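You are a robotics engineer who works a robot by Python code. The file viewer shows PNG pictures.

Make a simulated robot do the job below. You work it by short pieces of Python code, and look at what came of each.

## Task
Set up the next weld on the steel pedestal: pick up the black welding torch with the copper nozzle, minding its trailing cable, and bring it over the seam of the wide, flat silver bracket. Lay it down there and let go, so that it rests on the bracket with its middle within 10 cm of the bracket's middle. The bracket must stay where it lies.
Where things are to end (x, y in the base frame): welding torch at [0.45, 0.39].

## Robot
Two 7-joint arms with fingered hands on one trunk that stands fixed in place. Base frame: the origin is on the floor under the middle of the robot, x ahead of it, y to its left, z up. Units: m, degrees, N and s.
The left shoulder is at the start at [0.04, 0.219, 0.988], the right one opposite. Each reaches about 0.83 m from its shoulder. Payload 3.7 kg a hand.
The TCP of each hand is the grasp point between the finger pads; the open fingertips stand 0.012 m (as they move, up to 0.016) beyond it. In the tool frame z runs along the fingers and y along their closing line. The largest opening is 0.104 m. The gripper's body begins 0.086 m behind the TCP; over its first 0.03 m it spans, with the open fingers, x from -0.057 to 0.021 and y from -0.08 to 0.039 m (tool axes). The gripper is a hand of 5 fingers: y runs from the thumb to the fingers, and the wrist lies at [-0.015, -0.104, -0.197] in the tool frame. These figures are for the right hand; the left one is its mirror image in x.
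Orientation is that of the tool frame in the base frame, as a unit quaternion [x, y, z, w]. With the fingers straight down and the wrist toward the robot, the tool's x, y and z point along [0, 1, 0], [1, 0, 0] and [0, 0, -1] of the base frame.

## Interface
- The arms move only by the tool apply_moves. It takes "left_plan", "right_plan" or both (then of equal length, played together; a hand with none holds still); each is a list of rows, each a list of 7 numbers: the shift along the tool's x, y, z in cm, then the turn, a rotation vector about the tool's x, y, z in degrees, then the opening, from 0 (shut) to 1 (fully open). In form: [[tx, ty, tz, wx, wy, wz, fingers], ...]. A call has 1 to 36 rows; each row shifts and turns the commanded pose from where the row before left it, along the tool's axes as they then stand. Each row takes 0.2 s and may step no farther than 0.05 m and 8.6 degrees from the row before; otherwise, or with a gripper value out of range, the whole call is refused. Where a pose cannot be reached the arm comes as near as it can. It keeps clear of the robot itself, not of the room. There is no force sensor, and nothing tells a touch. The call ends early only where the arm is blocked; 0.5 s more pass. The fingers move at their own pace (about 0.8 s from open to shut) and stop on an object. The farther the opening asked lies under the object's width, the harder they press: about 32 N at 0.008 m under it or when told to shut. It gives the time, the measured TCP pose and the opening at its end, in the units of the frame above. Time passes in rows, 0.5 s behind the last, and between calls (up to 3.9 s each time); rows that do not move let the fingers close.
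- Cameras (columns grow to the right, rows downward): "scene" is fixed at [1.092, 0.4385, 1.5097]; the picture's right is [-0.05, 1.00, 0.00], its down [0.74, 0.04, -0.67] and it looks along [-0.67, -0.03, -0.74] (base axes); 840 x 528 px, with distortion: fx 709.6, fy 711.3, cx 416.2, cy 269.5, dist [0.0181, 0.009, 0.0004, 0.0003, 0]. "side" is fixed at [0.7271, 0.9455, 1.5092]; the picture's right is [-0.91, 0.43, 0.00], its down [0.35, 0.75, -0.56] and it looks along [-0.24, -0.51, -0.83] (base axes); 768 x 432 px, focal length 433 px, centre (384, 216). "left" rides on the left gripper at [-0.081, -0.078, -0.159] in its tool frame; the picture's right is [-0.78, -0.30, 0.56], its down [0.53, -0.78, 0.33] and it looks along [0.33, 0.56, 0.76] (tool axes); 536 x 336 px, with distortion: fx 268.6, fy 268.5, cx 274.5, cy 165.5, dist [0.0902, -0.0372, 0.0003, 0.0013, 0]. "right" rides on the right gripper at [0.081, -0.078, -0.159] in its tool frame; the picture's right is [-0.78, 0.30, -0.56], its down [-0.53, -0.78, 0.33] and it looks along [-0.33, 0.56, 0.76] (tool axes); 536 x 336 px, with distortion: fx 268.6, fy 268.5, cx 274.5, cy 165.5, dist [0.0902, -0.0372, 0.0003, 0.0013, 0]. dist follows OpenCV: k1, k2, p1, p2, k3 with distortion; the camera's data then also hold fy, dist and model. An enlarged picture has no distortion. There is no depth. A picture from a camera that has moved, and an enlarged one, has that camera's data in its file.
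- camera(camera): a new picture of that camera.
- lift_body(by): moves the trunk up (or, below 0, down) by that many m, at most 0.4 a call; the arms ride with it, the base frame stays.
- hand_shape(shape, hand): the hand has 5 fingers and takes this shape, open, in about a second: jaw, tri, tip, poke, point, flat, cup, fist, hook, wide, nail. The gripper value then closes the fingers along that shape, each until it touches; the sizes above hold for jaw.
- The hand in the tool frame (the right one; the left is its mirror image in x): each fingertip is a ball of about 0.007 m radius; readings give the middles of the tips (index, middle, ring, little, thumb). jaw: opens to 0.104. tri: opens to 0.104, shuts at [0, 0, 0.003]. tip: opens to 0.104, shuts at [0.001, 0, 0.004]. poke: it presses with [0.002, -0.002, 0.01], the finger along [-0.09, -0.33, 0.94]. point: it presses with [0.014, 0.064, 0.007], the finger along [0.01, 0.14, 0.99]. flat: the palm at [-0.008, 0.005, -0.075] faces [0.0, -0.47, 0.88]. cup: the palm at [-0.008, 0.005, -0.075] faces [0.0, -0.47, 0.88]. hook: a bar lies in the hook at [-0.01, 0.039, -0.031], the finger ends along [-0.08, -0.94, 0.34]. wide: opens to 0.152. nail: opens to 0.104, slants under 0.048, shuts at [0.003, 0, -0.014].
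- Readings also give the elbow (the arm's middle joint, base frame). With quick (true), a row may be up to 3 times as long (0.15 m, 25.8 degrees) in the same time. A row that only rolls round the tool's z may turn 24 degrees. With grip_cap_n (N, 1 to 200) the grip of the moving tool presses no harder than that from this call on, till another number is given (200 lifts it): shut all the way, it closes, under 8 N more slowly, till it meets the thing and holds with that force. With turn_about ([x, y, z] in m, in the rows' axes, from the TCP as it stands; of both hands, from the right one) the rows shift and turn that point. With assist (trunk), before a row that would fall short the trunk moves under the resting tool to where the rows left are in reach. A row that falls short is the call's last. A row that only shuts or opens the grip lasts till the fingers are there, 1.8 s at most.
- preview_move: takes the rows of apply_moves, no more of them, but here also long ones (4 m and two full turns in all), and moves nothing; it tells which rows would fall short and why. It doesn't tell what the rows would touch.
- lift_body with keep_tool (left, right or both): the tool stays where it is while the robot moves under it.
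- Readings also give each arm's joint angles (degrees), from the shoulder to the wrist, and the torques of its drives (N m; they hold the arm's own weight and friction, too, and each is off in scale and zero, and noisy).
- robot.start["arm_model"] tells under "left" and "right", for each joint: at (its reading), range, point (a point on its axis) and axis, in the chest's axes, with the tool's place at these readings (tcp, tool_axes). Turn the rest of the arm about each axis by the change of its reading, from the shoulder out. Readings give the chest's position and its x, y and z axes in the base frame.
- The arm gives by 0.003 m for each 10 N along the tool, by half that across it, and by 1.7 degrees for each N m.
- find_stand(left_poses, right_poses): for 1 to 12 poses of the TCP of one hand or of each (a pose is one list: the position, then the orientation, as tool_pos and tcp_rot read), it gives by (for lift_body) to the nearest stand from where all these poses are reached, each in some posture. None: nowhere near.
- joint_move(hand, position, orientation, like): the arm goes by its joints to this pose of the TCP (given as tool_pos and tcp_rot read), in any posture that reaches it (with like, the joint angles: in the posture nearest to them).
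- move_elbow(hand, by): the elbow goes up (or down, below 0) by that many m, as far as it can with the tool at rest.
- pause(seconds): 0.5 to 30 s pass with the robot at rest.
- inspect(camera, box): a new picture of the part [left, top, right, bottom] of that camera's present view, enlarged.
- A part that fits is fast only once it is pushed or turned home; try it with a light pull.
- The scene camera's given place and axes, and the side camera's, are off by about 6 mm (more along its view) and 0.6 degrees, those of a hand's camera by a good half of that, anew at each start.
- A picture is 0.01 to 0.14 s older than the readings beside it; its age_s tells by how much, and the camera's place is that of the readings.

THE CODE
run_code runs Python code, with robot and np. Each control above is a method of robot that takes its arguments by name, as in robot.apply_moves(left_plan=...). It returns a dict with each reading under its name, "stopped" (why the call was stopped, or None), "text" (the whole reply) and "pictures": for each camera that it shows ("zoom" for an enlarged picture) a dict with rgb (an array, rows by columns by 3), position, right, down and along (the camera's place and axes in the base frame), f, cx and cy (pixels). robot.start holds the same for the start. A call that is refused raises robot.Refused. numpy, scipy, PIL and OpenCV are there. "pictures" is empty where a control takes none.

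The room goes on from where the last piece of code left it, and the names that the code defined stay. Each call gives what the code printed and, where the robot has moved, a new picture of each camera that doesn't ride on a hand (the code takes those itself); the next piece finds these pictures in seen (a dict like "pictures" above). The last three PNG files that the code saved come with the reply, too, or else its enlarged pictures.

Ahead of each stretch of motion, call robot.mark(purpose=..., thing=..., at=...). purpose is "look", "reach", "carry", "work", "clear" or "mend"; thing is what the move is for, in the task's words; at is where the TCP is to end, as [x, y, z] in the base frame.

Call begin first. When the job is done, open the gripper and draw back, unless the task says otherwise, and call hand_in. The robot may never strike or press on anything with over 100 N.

Request:
begin()

```text
The code runs in /workdir/runs/start0.
time_s: 0.0
left_tool_pos: [0.3735, 0.4747, 0.9514]
left_tcp_rot: [0.708, 0.707, 0.0, 0.002]
left_grip_width: 0.1036
left_shape: jaw
left_fingertips: [[-0.0059, 0.058, 0.003], [0.0111, 0.0593, 0.004], [0.0283, 0.0595, -0.0006], [0.0435, 0.0565, -0.0189], [-0.0003, -0.0595, 0.0017]]
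left_joint angles: [48.0, 105.7, -25.5, 108.9, 100.6, -72.1, 12.2]
left_joint torques: [4.14, 7.6, 5.44, -2.35, -0.22, 0.92, 0.19]
left_elbow: [-0.0041, 0.5274, 1.0535]
right_tool_pos: [0.4807, 0.0259, 0.895]
right_tcp_rot: [0.707, 0.707, -0.001, -0.001]
right_grip_width: 0.1037
right_shape: jaw
right_fingertips: [[0.0062, 0.0586, 0.0035], [-0.0106, 0.0592, 0.0045], [-0.0277, 0.0592, 0.0008], [-0.0431, 0.0573, -0.0191], [-0.0003, -0.0596, 0.0021]]
right_joint angles: [102.1, 14.9, -84.1, 101.1, -113.7, 93.6, -95.7]
right_joint torques: [14.36, 0.6, 6.86, -0.97, -0.67, -0.08, 0.02]
right_elbow: [0.3436, -0.2781, 1.0552]
trunk travel left (down, up): [-0.225, 0.246]
chest position: [-0.0001, 0.0021, 0.9873]
chest axes: [[1.0, 0.0002, -0.0006], [-0.0002, 1.0, -0.0021], [0.0006, 0.0021, 1.0]]
at 0 s; pictures: scene, side
```

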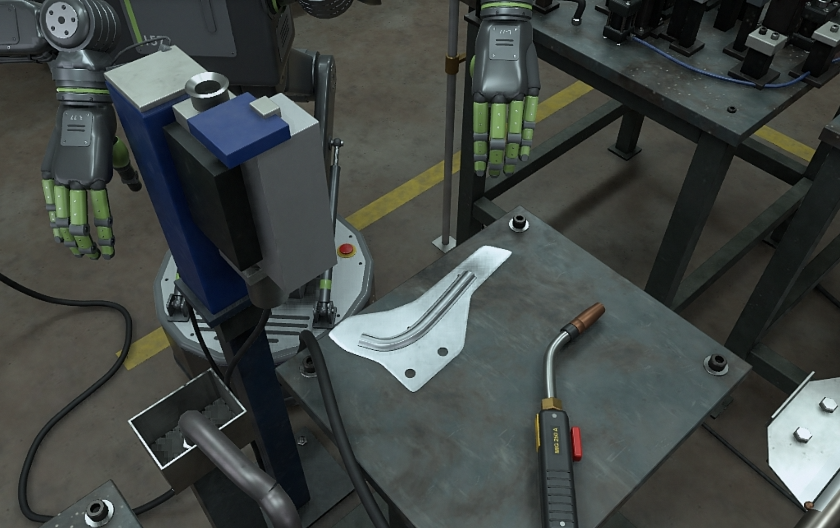

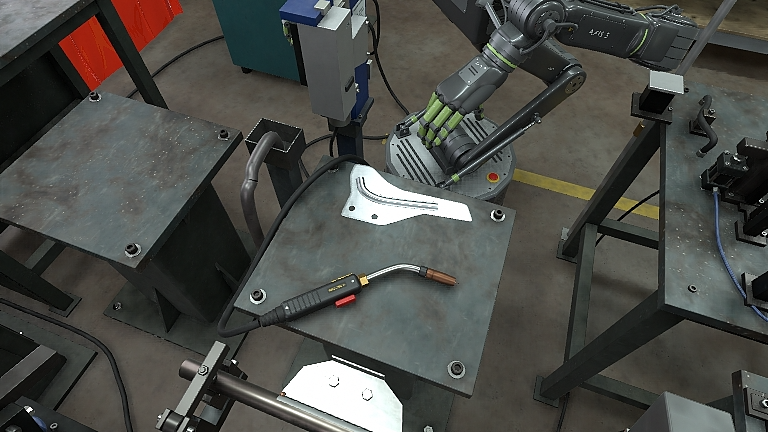

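```python
import numpy as np
from PIL import Image
S=robot.start
print(S.keys())
for k,p in S['pictures'].items():
    print(k,{a:(b if a!='rgb' else b.shape) for a,b in p.items()})
print(S['arm_model'])
z1=robot.inspect(camera='side',box=[200,130,530,410])
z2=robot.inspect(camera='scene',box=[290,190,770,528])
for z in (z1,z2):
    print({a:(b if a!='rgb' else b.shape) for a,b in z['pictures']['zoom'].items()})
```

```text
dict_keys(['stopped', 'text', 'time_s', 'left_tool_pos', 'left_tcp_rot', 'left_grip_width', 'left_shape', 'left_fingertips', 'left_joint angles', 'left_joint torques', 'left_elbow', 'right_tool_pos', 'right_tcp_rot', 'right_grip_width', 'right_shape', 'right_fingertips', 'right_joint angles', 'right_joint torques', 'right_elbow', 'trunk travel left (down, up)', 'chest position', 'chest axes', 'pictures', 'arm_model'])
scene {'position': array([1.092 , 0.4385, 1.5097]), 'right': array([-0.0502,  0.9987,  0.    ]), 'down': array([ 0.7437,  0.0374, -0.6674]), 'along': array([-0.6666, -0.0335, -0.7447]), 'f': 709.6, 'cx': 416.2, 'cy': 269.5, 'fy': 711.3, 'dist': array([0.0181, 0.009 , 0.0004, 0.0003, 0.    ]), 'model': 'radial', 'age_s': 0.048, 'rgb': (528, 840, 3)}
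right {'position': array([0.4017, 0.1067, 1.0528]), 'right': array([ 0.296 , -0.7761,  0.5569]), 'down': array([-0.7786, -0.5337, -0.33  ]), 'along': array([ 0.5534, -0.3359, -0.7622]), 'f': 268.6, 'cx': 274.5, 'cy': 165.5, 'fy': 268.5, 'dist': array([ 0.0902, -0.0372,  0.0003,  0.0013,  0.    ]), 'model': 'radial', 'age_s': 0.038, 'rgb': (336, 536, 3)}
left {'position': array([0.2962, 0.3937, 1.1105]), 'right': array([-0.2965, -0.7771, -0.5552]), 'down': array([-0.777 ,  0.5342, -0.3329]), 'along': array([ 0.5554,  0.3327, -0.7622]), 'f': 268.6, 'cx': 274.5, 'cy': 165.5, 'fy': 268.5, 'dist': array([ 0.0902, -0.0372,  0.0003,  0.0013,  0.    ]), 'model': 'radial', 'age_s': 0.03, 'rgb': (336, 536, 3)}
side {'position': array([0.7271, 0.9455, 1.5092]), 'right': array([-0.9051,  0.4252,  0.    ]), 'down': array([ 0.3519,  0.7492, -0.5611]), 'along': array([-0.2386, -0.5079, -0.8277]), 'f': 433.1, 'cx': 384.0, 'cy': 216.0, 'age_s': 0.102, 'rgb': (432, 768, 3)}
{'left': {'at': [47.95, 105.7, -25.46, 108.86, 100.56, -72.07, 12.2], 'range': [[-66.0, 170.0], [-23.0, 147.0], [-147.0, 147.0], [2.0, 144.0], [-164.0, 164.0], [-115.0, 115.0], [-172.0, 172.0]], 'point': [[0.0395, 0.1485, 0.0009], [0.0395, 0.217, 0.0011], [0.0203, 0.3086, 0.0185], [-0.0061, 0.5246, 0.067], [0.083, 0.5246, 0.1024], [0.2677, 0.4845, 0.1649], [0.3008, 0.4846, 0.121]], 'axis': [[0.0, -1.0, -0.0021], [0.6693, -0.0016, 0.743], [0.201, -0.9623, -0.1831], [0.3581, 0.2462, -0.9007], [-0.9278, 0.2018, -0.3137], [-0.1684, -0.977, -0.1304], [-0.6023, -0.0028, 0.7983]], 'slides': [False, False, False, False, False, False, False], 'tcp': [0.3723, 0.4701, -0.0323], 'tool_axes': [[-0.0003, 1.0, 0.0033], [1.0, 0.0003, 0.0006], [0.0006, 0.0033, -1.0]]}, 'right': {'at': [102.09, 14.88, -84.1, 101.09, -113.73, 93.64, -95.72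], 'range': [[-66.0, 170.0], [-23.0, 147.0], [-147.0, 147.0], [2.0, 144.0], [-164.0, 164.0], [-115.0, 115.0], [-172.0, 172.0]], 'point': [[0.0395, -0.1527, 0.0003], [0.0395, -0.2212, 0.0001], [0.1294, -0.2457, 0.0194], [0.3438, -0.2836, 0.0674], [0.3671, -0.192, 0.0827], [0.3755, 0.0057, 0.1055], [0.4086, 0.0058, 0.0615]], 'axis': [[0.0, -1.0, -0.0021], [0.2099, 0.0021, -0.9777], [0.9449, -0.2572, 0.2024], [-0.2346, -0.1013, 0.9668], [0.0421, 0.9926, 0.1143], [-0.7946, 0.1026, -0.5984], [0.6018, 0.0024, -0.7987]], 'slides': [False, False, False, False, False, False, False], 'tcp': [0.48, 0.0213, -0.0917], 'tool_axes': [[0.0009, 1.0, 0.0037], [1.0, -0.0009, -0.0001], [-0.0001, 0.0037, -1.0]]}}
{'position': array([0.7271, 0.9455, 1.5092]), 'right': array([-0.9051,  0.4252,  0.    ]), 'down': array([ 0.3519,  0.7492, -0.5611]), 'along': array([-0.2386, -0.5079, -0.8277]), 'f': 668.2, 'cx': 413.3, 'cy': 132.7, 'age_s': 0.102, 'rgb': (432, 768, 3)}
{'position': array([1.092 , 0.4385, 1.5097]), 'right': array([-0.0502,  0.9987,  0.    ]), 'down': array([ 0.7437,  0.0374, -0.6674]), 'along': array([-0.6666, -0.0335, -0.7447]), 'f': 1109.6, 'cx': 243.4, 'cy': 123.9, 'age_s': 0.048, 'rgb': (526, 840, 3)}
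at 0 s; pictures: 002_zoom.png, 003_zoom.png
```

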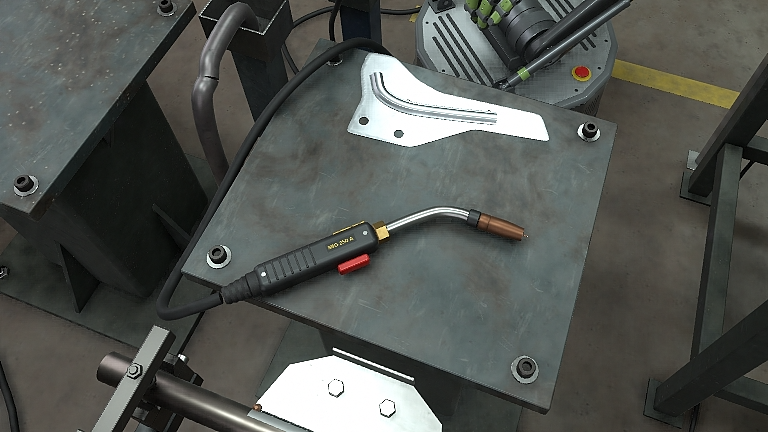

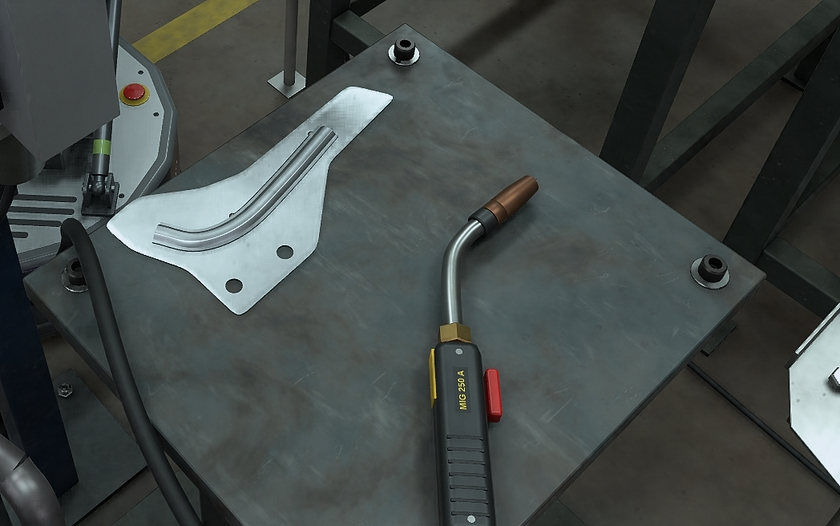

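```python
import cv2
def ray(p,u,v):
    f=p['f']; fy=p.get('fy',f)
    if 'dist' in p and p['dist'] is not None:
        K=np.array([[f,0,p['cx']],[0,fy,p['cy']],[0,0,1.]])
        x,y=cv2.undistortPoints(np.array([[[u,v]]],float),K,np.array(p['dist']))[0,0]
    else:
        x,y=(u-p['cx'])/f,(v-p['cy'])/fy
    d=np.array(p['along'])+x*np.array(p['right'])+y*np.array(p['down'])
    return np.array(p['position']),d/np.linalg.norm(d)
def tri(*obs):
    A=np.zeros((3,3));b=np.zeros(3);R=[]
    for p,u,v in obs:
        o,d=ray(p,u,v);M=np.eye(3)-np.outer(d,d);A+=M;b+=M@o;R.append((o,M))
    X=np.linalg.solve(A,b)
    return X,[round(float(np.linalg.norm(M@(X-o))),4) for o,M in R]
def onz(p,u,v,z):
    o,d=ray(p,u,v);return o+d*(z-o[2])/d[2]
def proj(p,X):
    X=np.array(X,float)-np.array(p['position'])
    c=np.array([X@np.array(p['right']),X@np.array(p['down']),X@np.array(p['along'])])
    f=p['f']; fy=p.get('fy',f)
    if 'dist' in p and p['dist'] is not None:
        K=np.array([[f,0,p['cx']],[0,fy,p['cy']],[0,0,1.]])
        return cv2.projectPoints(c.reshape(1,3),np.zeros(3),np.zeros(3),K,np.array(p['dist']))[0].ravel()
    return np.array([p['cx']+f*c[0]/c[2],p['cy']+fy*c[1]/c[2]])
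np.set_printoptions(precision=4,suppress=True)
Z1=z1['pictures']['zoom'];Z2=z2['pictures']['zoom']
pts={'boltA':((590,127),(404,44)),'boltB':((527,366),(713,262)),'hole1':((364,121),(234,286)),'hole2':((398,134),(285,252)),
'cornerA':((617,122),(405,23)),'cornerB':((547,412),(767,276)),'tip':((527,236),(537,179)),'screw1':((365,233),(458,351)),'screw2':((263,273),(471,519)),
'br1':((549,140),(393,96)),'br2':((347,130),(240,315)),'brtube_end':((496,118),(330,133))}
for k,(a,b) in pts.items(): print(k,*tri((Z1,*a),(Z2,*b)))
Image.fromarray(S['pictures']['left']['rgb']).resize((1072,672),Image.LANCZOS).save('l.png')
Image.fromarray(S['pictures']['right']['rgb']).resize((1072,672),Image.LANCZOS).save('r.png')
z3=robot.inspect(camera='side',box=[200,230,480,360]);Z3=z3['pictures']['zoom']
Image.fromarray(Z3['rgb']).save('z3.png')
```

```text
boltA [0.2669 0.561  0.7205] [0.0008, 0.0008]
boltB [0.5215 0.813  0.7202] [0.0027, 0.0027]
hole1 [0.5536 0.4019 0.7008] [0.0029, 0.0029]
hole2 [0.5178 0.4455 0.7033] [0.0023, 0.0023]
cornerA [0.2201 0.565  0.7079] [0.002, 0.002]
cornerB [0.5228 0.8639 0.7044] [0.0026, 0.0026]
tip [0.4389 0.6726 0.7233] [0.0028, 0.0028]
screw1 [0.627  0.5846 0.7326] [0.0029, 0.0029]
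screw2 [0.7624 0.5822 0.7333] [0.0043, 0.0043]
br1 [0.3254 0.5485 0.7057] [0.0018, 0.0018]
br2 [0.5833 0.4084 0.7033] [0.0036, 0.0036]
brtube_end [0.3782 0.4848 0.7083] [0.0034, 0.0034]
at 0 s; pictures: l.png, r.png, z3.png
```

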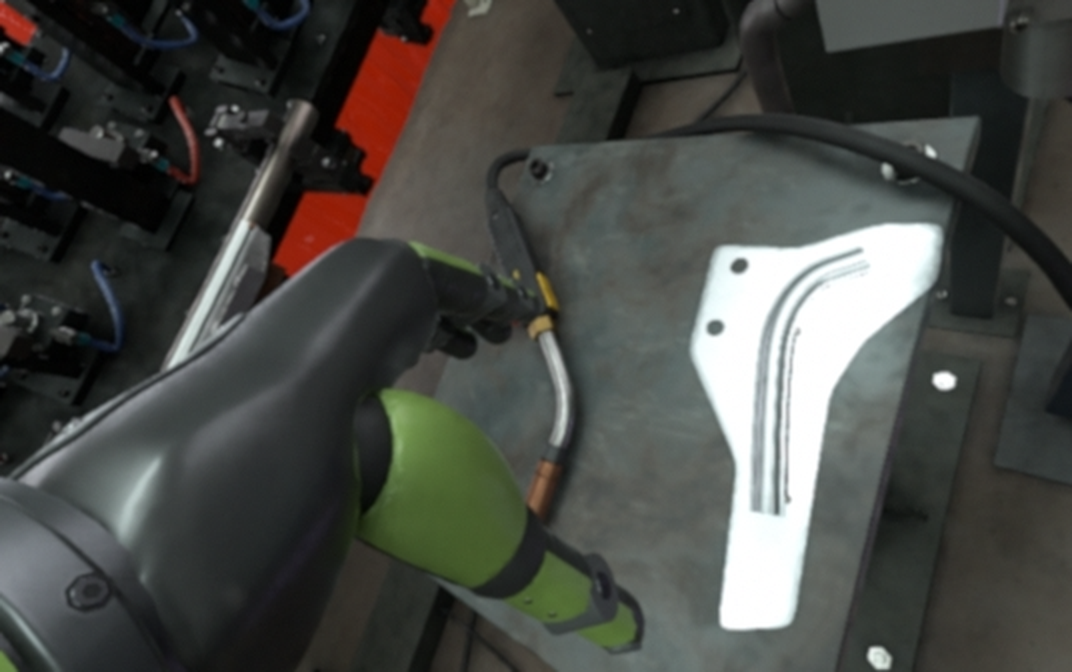

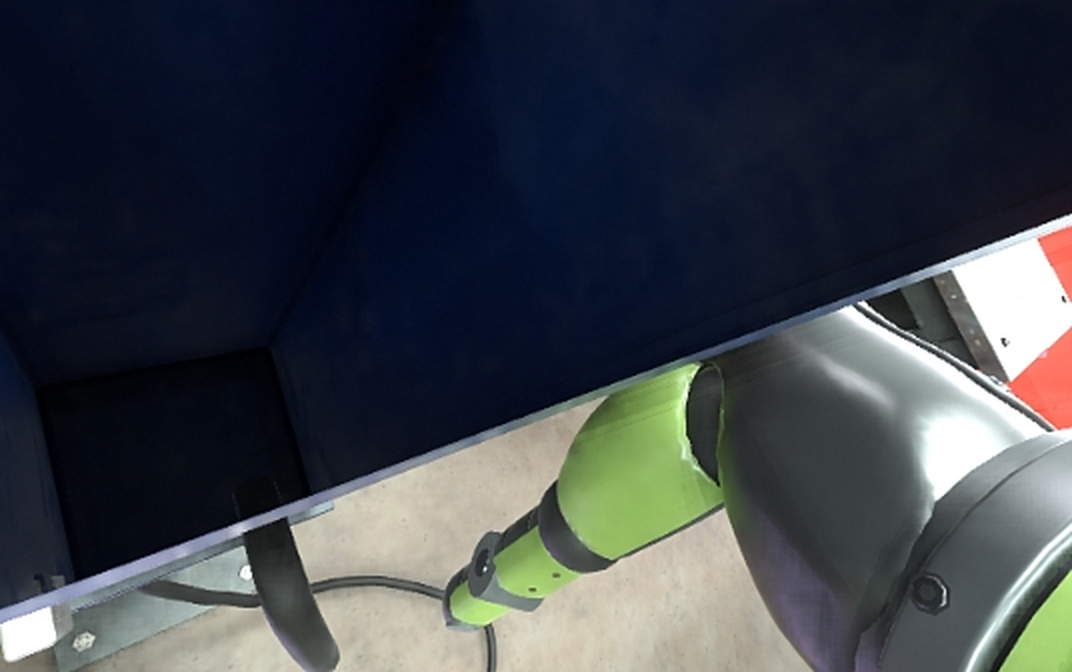

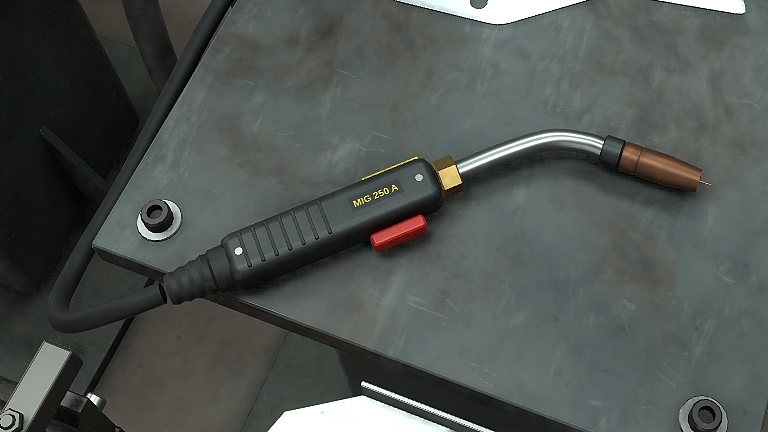

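```python
def projN(p,X):
    X=X-np.array(p['position'])
    c=np.stack([X@np.array(p['right']),X@np.array(p['down']),X@np.array(p['along'])],-1)
    x=c[...,0]/c[...,2];y=c[...,1]/c[...,2]
    if 'dist' in p and p['dist'] is not None:
        k1,k2,p1,p2,k3=p['dist'];r2=x*x+y*y;g=1+k1*r2+k2*r2**2
        x,y=x*g+2*p1*x*y+p2*(r2+2*x*x),y*g+p1*(r2+2*y*y)+2*p2*x*y
    return p['cx']+p['f']*x,p['cy']+p.get('fy',p['f'])*y
def ortho(p,z,name,x0=0.15,x1=0.95,y0=0.15,y1=0.95,s=1100):
    xs=np.arange(x1,x0,-1/s);ys=np.arange(y1,y0,-1/s)
    X=np.stack(list(np.meshgrid(xs,ys,indexing='ij'))+[np.full((len(xs),len(ys)),z)],-1)
    u,v=projN(p,X)
    im=cv2.remap(np.ascontiguousarray(p['rgb']),u.astype('f4'),v.astype('f4'),cv2.INTER_CUBIC)
    im=(255*(im/255.)**0.7).astype('u1')
    for g in np.arange(0,1.3,0.1):
        r=int((x1-g)*s);c=int((y1-g)*s)
        cv2.line(im,(0,r),(im.shape[1],r),(255,255,0),1);cv2.putText(im,'x%.1f'%g,(2,r-2),0,0.45,(255,255,0),1)
        cv2.line(im,(c,0),(c,im.shape[0]),(255,255,0),1);cv2.putText(im,'y%.1f'%g,(c+2,12),0,0.45,(255,255,0),1)
    Image.fromarray(im).save(name);return im
ortho(Z1,0.71,'o1.png');ortho(S['pictures']['scene'],0.71,'o2.png')
z4=robot.inspect(camera='side',box=[220,0,520,200]);Z4=z4['pictures']['zoom']
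Image.fromarray((255*(Z4['rgb']/255.)**0.7).astype('u1')).save('z4.png')
```

```text
at 0 s; pictures: o1.png, o2.png, z4.png
```

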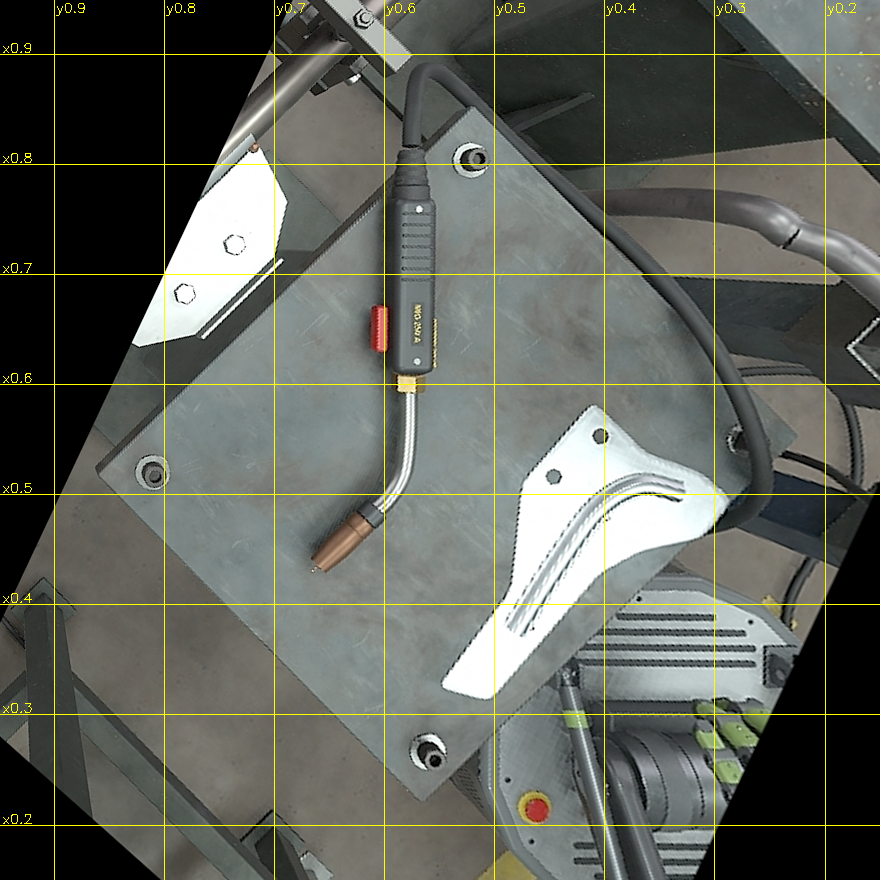

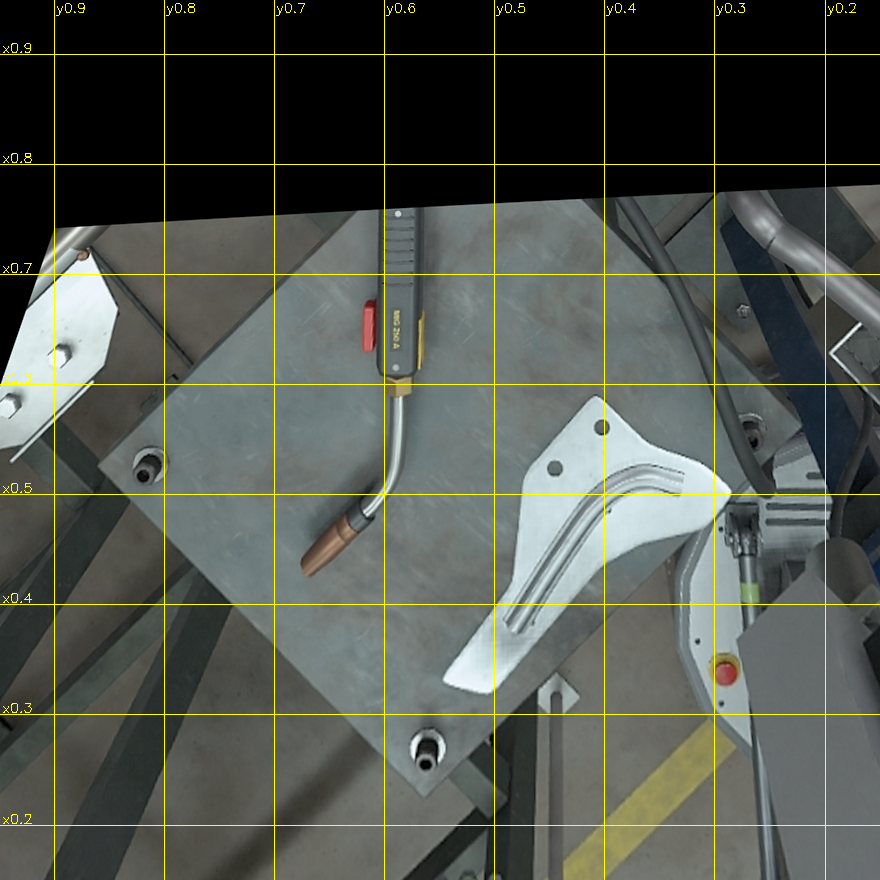

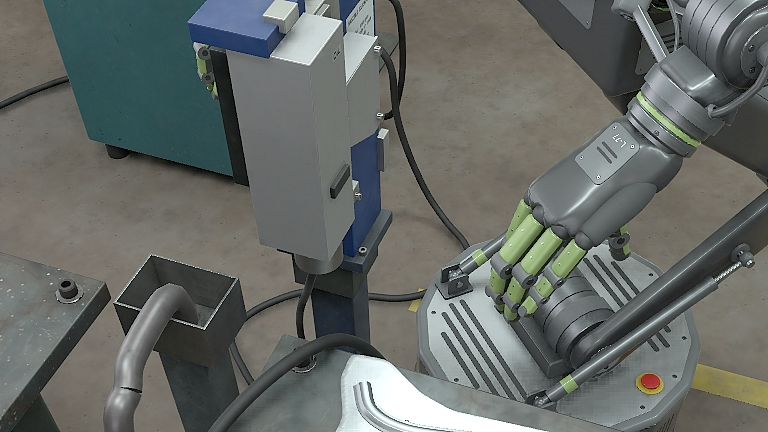

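```python
L0=S['pictures']['left']
z5=robot.inspect(camera='left',box=[220,0,536,200]);Z5=z5['pictures']['zoom']
def save(p,name,g=0.6,sc=1):
    im=(255*(p['rgb']/255.)**g).astype('u1')
    if sc!=1: im=cv2.resize(im,None,fx=sc,fy=sc,interpolation=cv2.INTER_CUBIC)
    Image.fromarray(im).save(name)
save(Z5,'z5.png',sc=2)
z6=robot.inspect(camera='scene',box=[0,0,520,528]);Z6=z6['pictures']['zoom'];save(Z6,'z6.png',sc=1.5)
save(Z1,'z1.png',sc=1.5)
print({a:(b if a!='rgb' else b.shape) for a,b in Z5.items()})
print({a:(b if a!='rgb' else b.shape) for a,b in Z6.items()})
```

```text
{'position': array([0.2962, 0.3937, 1.1105]), 'right': array([-0.2965, -0.7771, -0.5552]), 'down': array([-0.777 ,  0.5342, -0.3329]), 'along': array([ 0.5554,  0.3327, -0.7622]), 'f': 456.5, 'cx': 103.1, 'cy': 273.3, 'age_s': 0.03, 'rgb': (332, 536, 3)}
{'position': array([1.092 , 0.4385, 1.5097]), 'right': array([-0.0502,  0.9987,  0.    ]), 'down': array([ 0.7437,  0.0374, -0.6674]), 'along': array([-0.6666, -0.0335, -0.7447]), 'f': 710.6, 'cx': 429.6, 'cy': 268.4, 'age_s': 0.048, 'rgb': (526, 840, 3)}
at 0 s; pictures: z5.png, z6.png, z1.png
```

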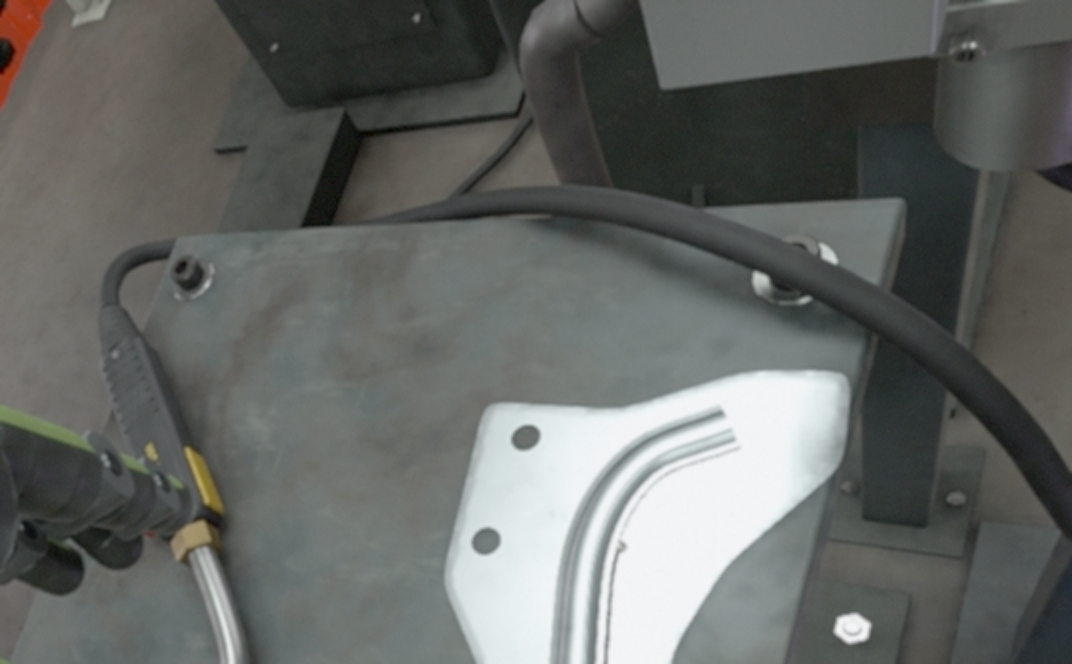

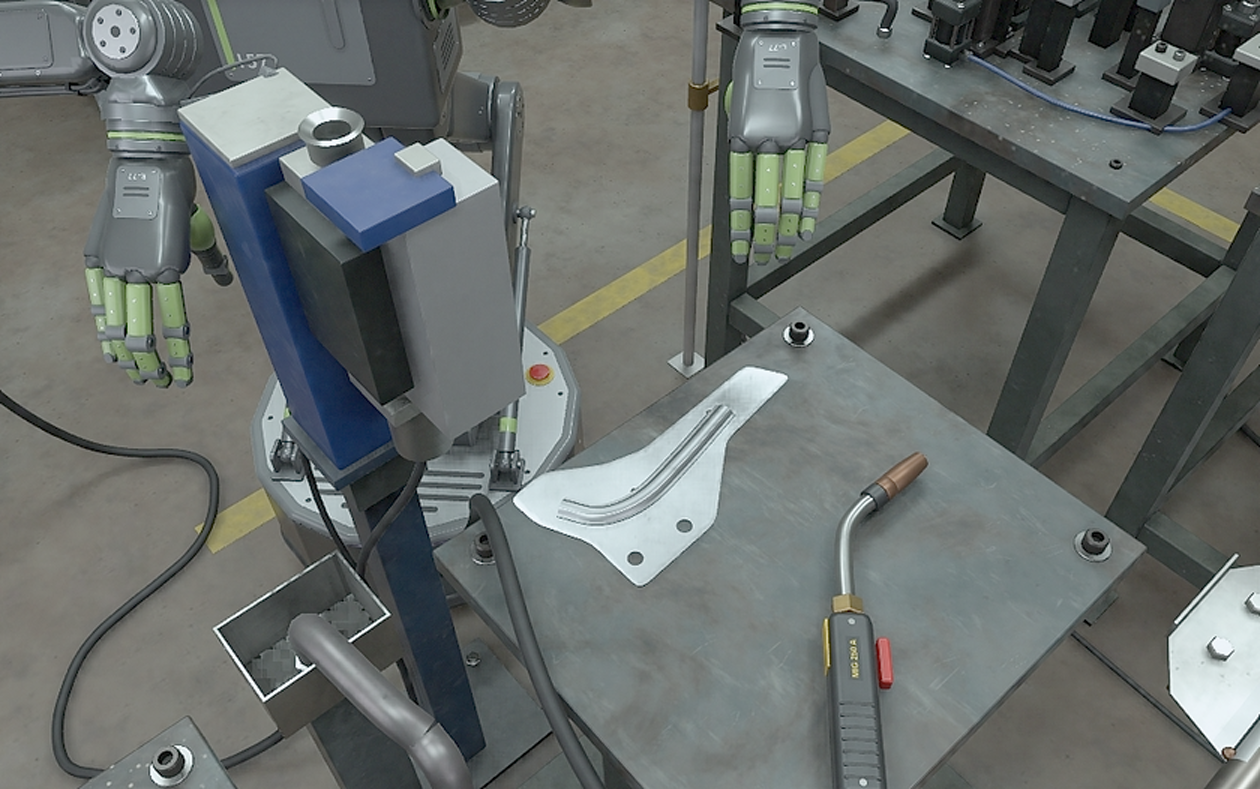

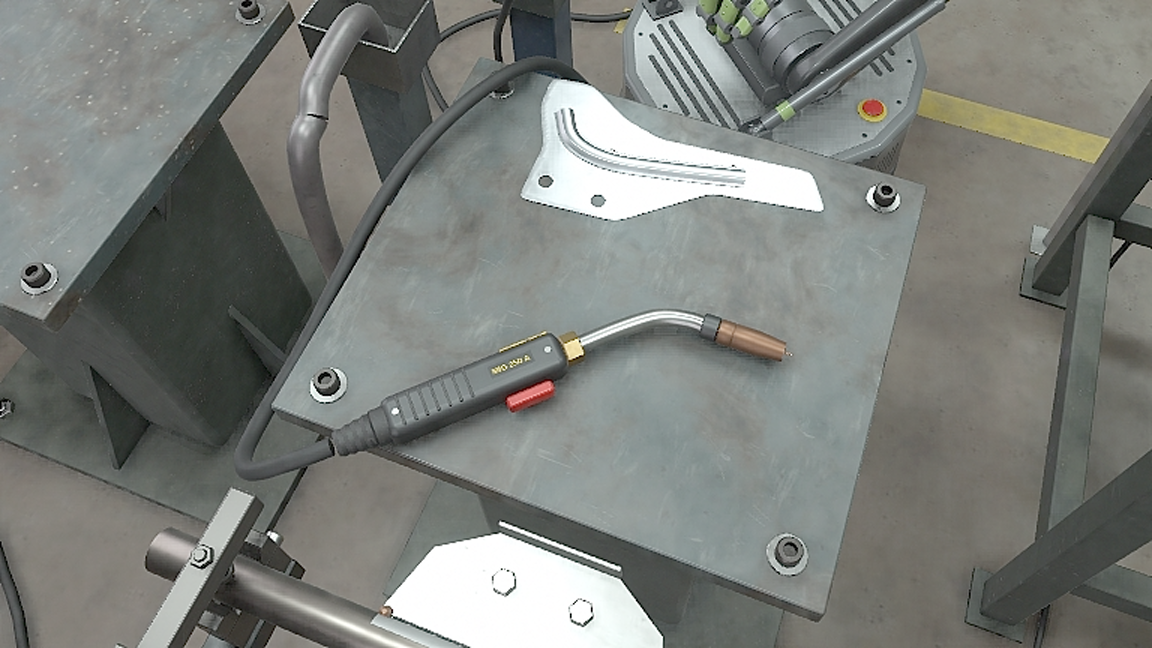

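```python
from scipy.interpolate import interp1d
def dens(P,n=400):
    P=np.array(P,float);s=np.r_[0,np.cumsum(np.linalg.norm(np.diff(P,axis=0),axis=1))]
    return interp1d(s,P,axis=0,kind='quadratic')(np.linspace(0,s[-1],n))
cside=np.array([(330,448),(290,462),(255,470),(243,455),(262,415),(300,345),(345,265),(390,185),(430,135),(480,92),(530,66),(560,68),(582,80)])/1.5
cleft=np.array([(112,305),(113,275),(135,256),(170,248),(300,235),(420,218),(500,202),(580,203),(680,222),(780,260),(880,312),(970,380),(1030,455),(1070,520)])/2
cscene=np.array([(592,785),(560,725),(530,650),(510,580),(492,520),(480,502),(475,515)])/1.5
dl=dens(cleft);ds=dens(cscene)
for q in dens(cside,16):
    out=[]
    for P,D in ((Z5,dl),(Z6,ds)):
        r=[tri((Z1,*q),(P,*d)) for d in D]
        r=[x for x in r if 0.5<x[0][2]<0.85]
        if r: out.append(min(r,key=lambda x:x[1][0]))
    print(q.round(),out)
print('left/scene')
for q in dens(cleft,20)[8:]:
    r=[tri((Z5,*q),(Z6,*d)) for d in ds]
    print(q.round(),min(r,key=lambda x:x[1][0]))
# column
print('grey box top corner',tri((Z6,498/1.5,181/1.5),(Z4,342,22)))
print('grey box bottom',tri((Z6,526/1.5,393/1.5),(Z4,355,218)))
print('grey box bottom2',tri((Z6,448/1.5,438/1.5),(Z4,328,261)))
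print('left cam grey corner',tri((Z5,662/2,88/2),(Z4,261,243)),tri((Z5,662/2,88/2),(Z4,328,261)))
for k,a,b in [('hole1',(525,437),(364,121)),('hole2',(486,541),(398,134)),('bolt',(184,268),(218,253))]:
    print(k,tri((Z5,a[0]/2,a[1]/2),(Z1,*b)))
print(tri((Z5,525/2,437/2),(Z2,234,286)),tri((Z5,486/2,541/2),(Z2,285,252)))
```

```text
[220. 299.] [(array([0.8198, 0.5738, 0.7021]), [0.0005, 0.0005]), (array([0.7835, 0.4441, 0.593 ]), [0.0891, 0.0891])]
[193. 308.] [(array([0.8545, 0.5684, 0.6951]), [0.0002, 0.0002]), (array([0.811 , 0.4578, 0.6512]), [0.0988, 0.0988])]
[166. 310.] [(array([0.8923, 0.5397, 0.6594]), [0.0, 0.0]), (array([0.8336, 0.4655, 0.7036]), [0.1028, 0.1028])]
[169. 284.] [(array([0.8875, 0.484 , 0.6159]), [0.0001, 0.0001]), (array([0.8262, 0.4494, 0.7014]), [0.0867, 0.0867])]
[186. 259.] [(array([0.8557, 0.4621, 0.6274]), [0.0001, 0.0001]), (array([0.8083, 0.4308, 0.6806]), [0.0683, 0.0683])]
[198. 233.] [(array([0.8299, 0.4291, 0.6233]), [0.0, 0.0]), (array([0.793 , 0.4143, 0.6713]), [0.0497, 0.0497])]
[212. 208.] [(array([0.8003, 0.4009, 0.6283]), [0.0001, 0.0001]), (array([0.7767, 0.3989, 0.6658]), [0.0303, 0.0303])]
[226. 183.] [(array([0.7684, 0.3764, 0.6402]), [0.0001, 0.0001]), (array([0.76  , 0.3851, 0.6658]), [0.0099, 0.0099])]
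[240. 158.] [(array([0.7367, 0.3512, 0.6536]), [0.0, 0.0]), (array([0.7363, 0.3671, 0.6765]), [0.0001, 0.0001])]
[254. 133.] [(array([0.7041, 0.324 , 0.6644]), [0.0, 0.0]), (array([0.705 , 0.3458, 0.6941]), [0.0, 0.0])]
[270. 109.] [(array([0.6665, 0.2864, 0.656 ]), [0.001, 0.001]), (array([0.6708, 0.327 , 0.7097]), [0.0001, 0.0001])]
[289.  88.] [(array([0.6305, 0.2984, 0.7045]), [0.0021, 0.0021]), (array([0.6335, 0.3104, 0.7224]), [0.0001, 0.0001])]
[310.  69.] [(array([0.596 , 0.3112, 0.7477]), [0.0005, 0.0005]), (array([0.593 , 0.2954, 0.7296]), [0.0001, 0.0001])]
[334.  52.] [(array([0.5691, 0.3566, 0.8201]), [0.0, 0.0]), (array([0.548 , 0.2781, 0.728 ]), [0.0001, 0.0001])]
[361.  43.] [(array([0.4913, 0.2433, 0.6845]), [0.0, 0.0]), (array([0.4946, 0.2516, 0.6932]), [0.0009, 0.0009])]
[388.  53.] [(array([0.4375, 0.2246, 0.614 ]), [0.0001, 0.0001]), (array([0.4431, 0.2356, 0.6251]), [0.0023, 0.0023])]
left/scene
[271. 100.] (array([0.6528, 0.3193, 0.7066]), [0.0001, 0.0001])
[300. 103.] (array([0.6159, 0.3039, 0.72  ]), [0.0001, 0.0001])
[329. 108.] (array([0.5833, 0.292 , 0.7295]), [0.0001, 0.0001])
[357. 116.] (array([0.5568, 0.2817, 0.7316]), [0.0001, 0.0001])
[384. 127.] (array([0.5356, 0.2718, 0.726 ]), [0.0, 0.0])
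[411. 140.] (array([0.5167, 0.2624, 0.7174]), [0.0001, 0.0001])
[436. 154.] (array([0.5028, 0.2514, 0.6988]), [0.0003, 0.0003])
[461. 170.] (array([0.4877, 0.2441, 0.6793]), [0.003, 0.003])
[484. 189.] (array([0.4722, 0.2373, 0.6575]), [0.0046, 0.0046])
[503. 211.] (array([0.4551, 0.2322, 0.6352]), [0.0047, 0.0047])
[520. 235.] (array([0.4379, 0.2269, 0.6084]), [0.0036, 0.0036])
[535. 260.] (array([0.4191, 0.223 , 0.583 ]), [0.0018, 0.0018])
grey box top corner (array([0.4949, 0.304 , 1.0886]), [0.0196, 0.0196])
grey box bottom (array([0.5002, 0.3044, 0.8906]), [0.0257, 0.0257])
grey box bottom2 (array([0.4977, 0.234 , 0.7983]), [0.0063, 0.0063])
left cam grey corner (array([0.5558, 0.2739, 0.8577]), [0.029, 0.029]) (array([0.5163, 0.3034, 0.8715]), [0.0017, 0.0017])
hole1 (array([0.5481, 0.3919, 0.6883]), [0.0008, 0.0008])
hole2 (array([0.5109, 0.4344, 0.6869]), [0.0012, 0.0012])
bolt (array([0.8045, 0.5129, 0.6999]), [0.0008, 0.0008])
(array([0.5477, 0.3976, 0.6874]), [0.0052, 0.0052]) (array([0.5095, 0.441 , 0.6872]), [0.0058, 0.0058])
at 0 s; pictures: none, as the robot has not moved
```

```python
def zoom(cam,box):
    return robot.inspect(camera=cam,box=box)['pictures']['zoom']
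A1=zoom('scene',[90,30,400,330]);save(A1,'a1.png',0.7,1.5)
A2=zoom('side',[260,0,420,140]);save(A2,'a2.png',0.7,1.5)
A3=zoom('left',[336,0,536,125]);save(A3,'a3.png',0.6,2)
```

```text
at 0 s; pictures: a1.png, a2.png, a3.png
```

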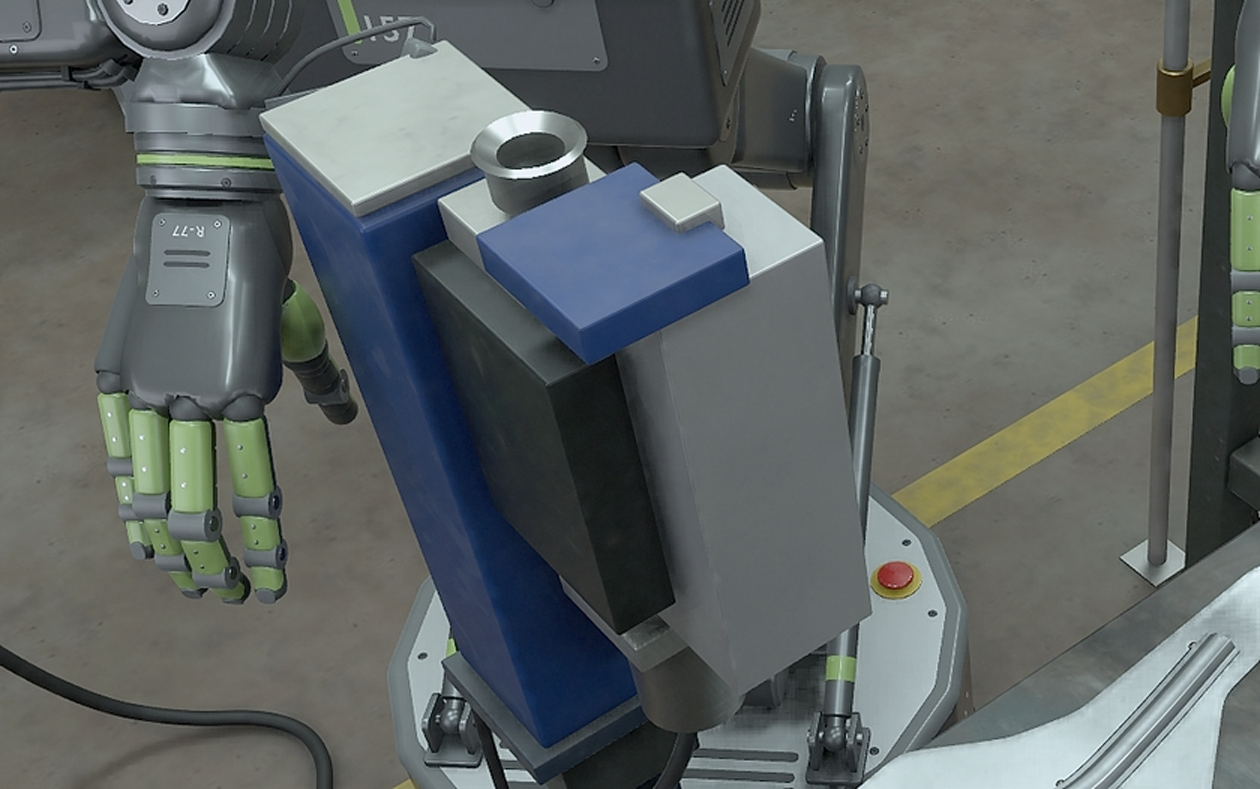

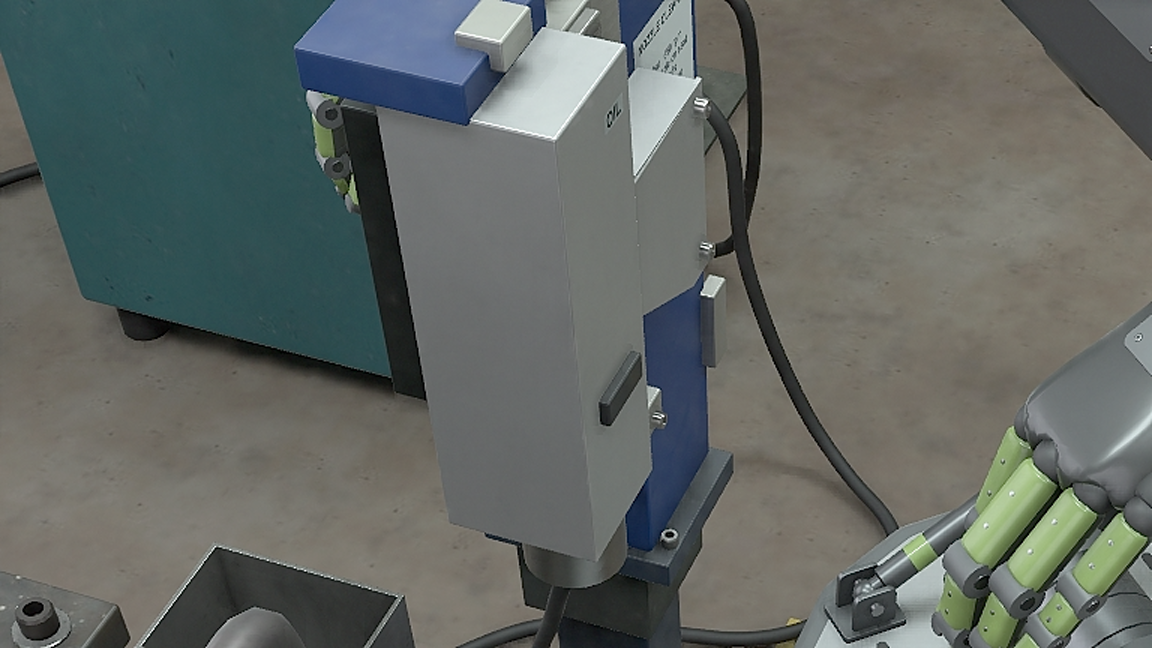

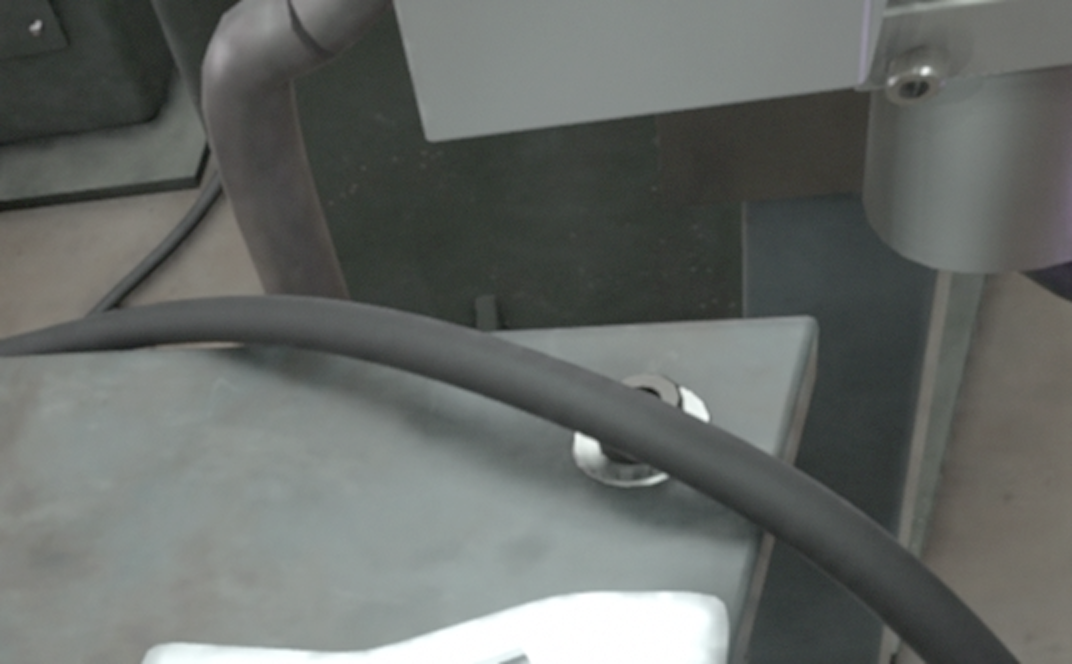

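```python
def T(a,b): return tri((A1,a[0]/1.5,a[1]/1.5),(A2,b[0]/1.5,b[1]/1.5))
print('top front-left',T((822,240),(554,141)))
print('top rear-left',T((723,165),(625,45)))
print('bottom front-left',T((871,614),(596,561)))
print('bottom front-right',T((735,697),(449,521)))
print('blue top',T((580,331),(296,46)),T((745,251),(462,87)))
print('left/side bottom',tri((A3,428/2,140/2),(A2,596/1.5,561/1.5)),tri((A3,860/2,88/2),(A2,651/1.5,468/1.5)))
B1=zoom('scene',[300,190,560,400]);save(B1,'b1.png',0.9,1.5)
B2=zoom('side',[310,145,530,245]);save(B2,'b2.png',0.9,1.5)
B3=zoom('left',[300,40,536,336]);save(B3,'b3.png',0.9,2)
```

```text
top front-left (array([0.5199, 0.3127, 1.0846]), [0.0006, 0.0006])
top rear-left (array([0.4731, 0.2668, 1.0845]), [0.0008, 0.0008])
bottom front-left (array([0.5213, 0.3136, 0.8802]), [0.0022, 0.0022])
bottom front-right (array([0.5713, 0.2595, 0.878 ]), [0.0024, 0.0024])
blue top (array([0.591 , 0.2395, 1.0977]), [0.0021, 0.0021]) (array([0.5448, 0.2894, 1.0981]), [0.0014, 0.0014])
left/side bottom (array([0.5163, 0.3038, 0.8712]), [0.0013, 0.0013]) (array([0.4697, 0.2583, 0.8714]), [0.0017, 0.0017])
at 0 s; pictures: b1.png, b2.png, b3.png
```

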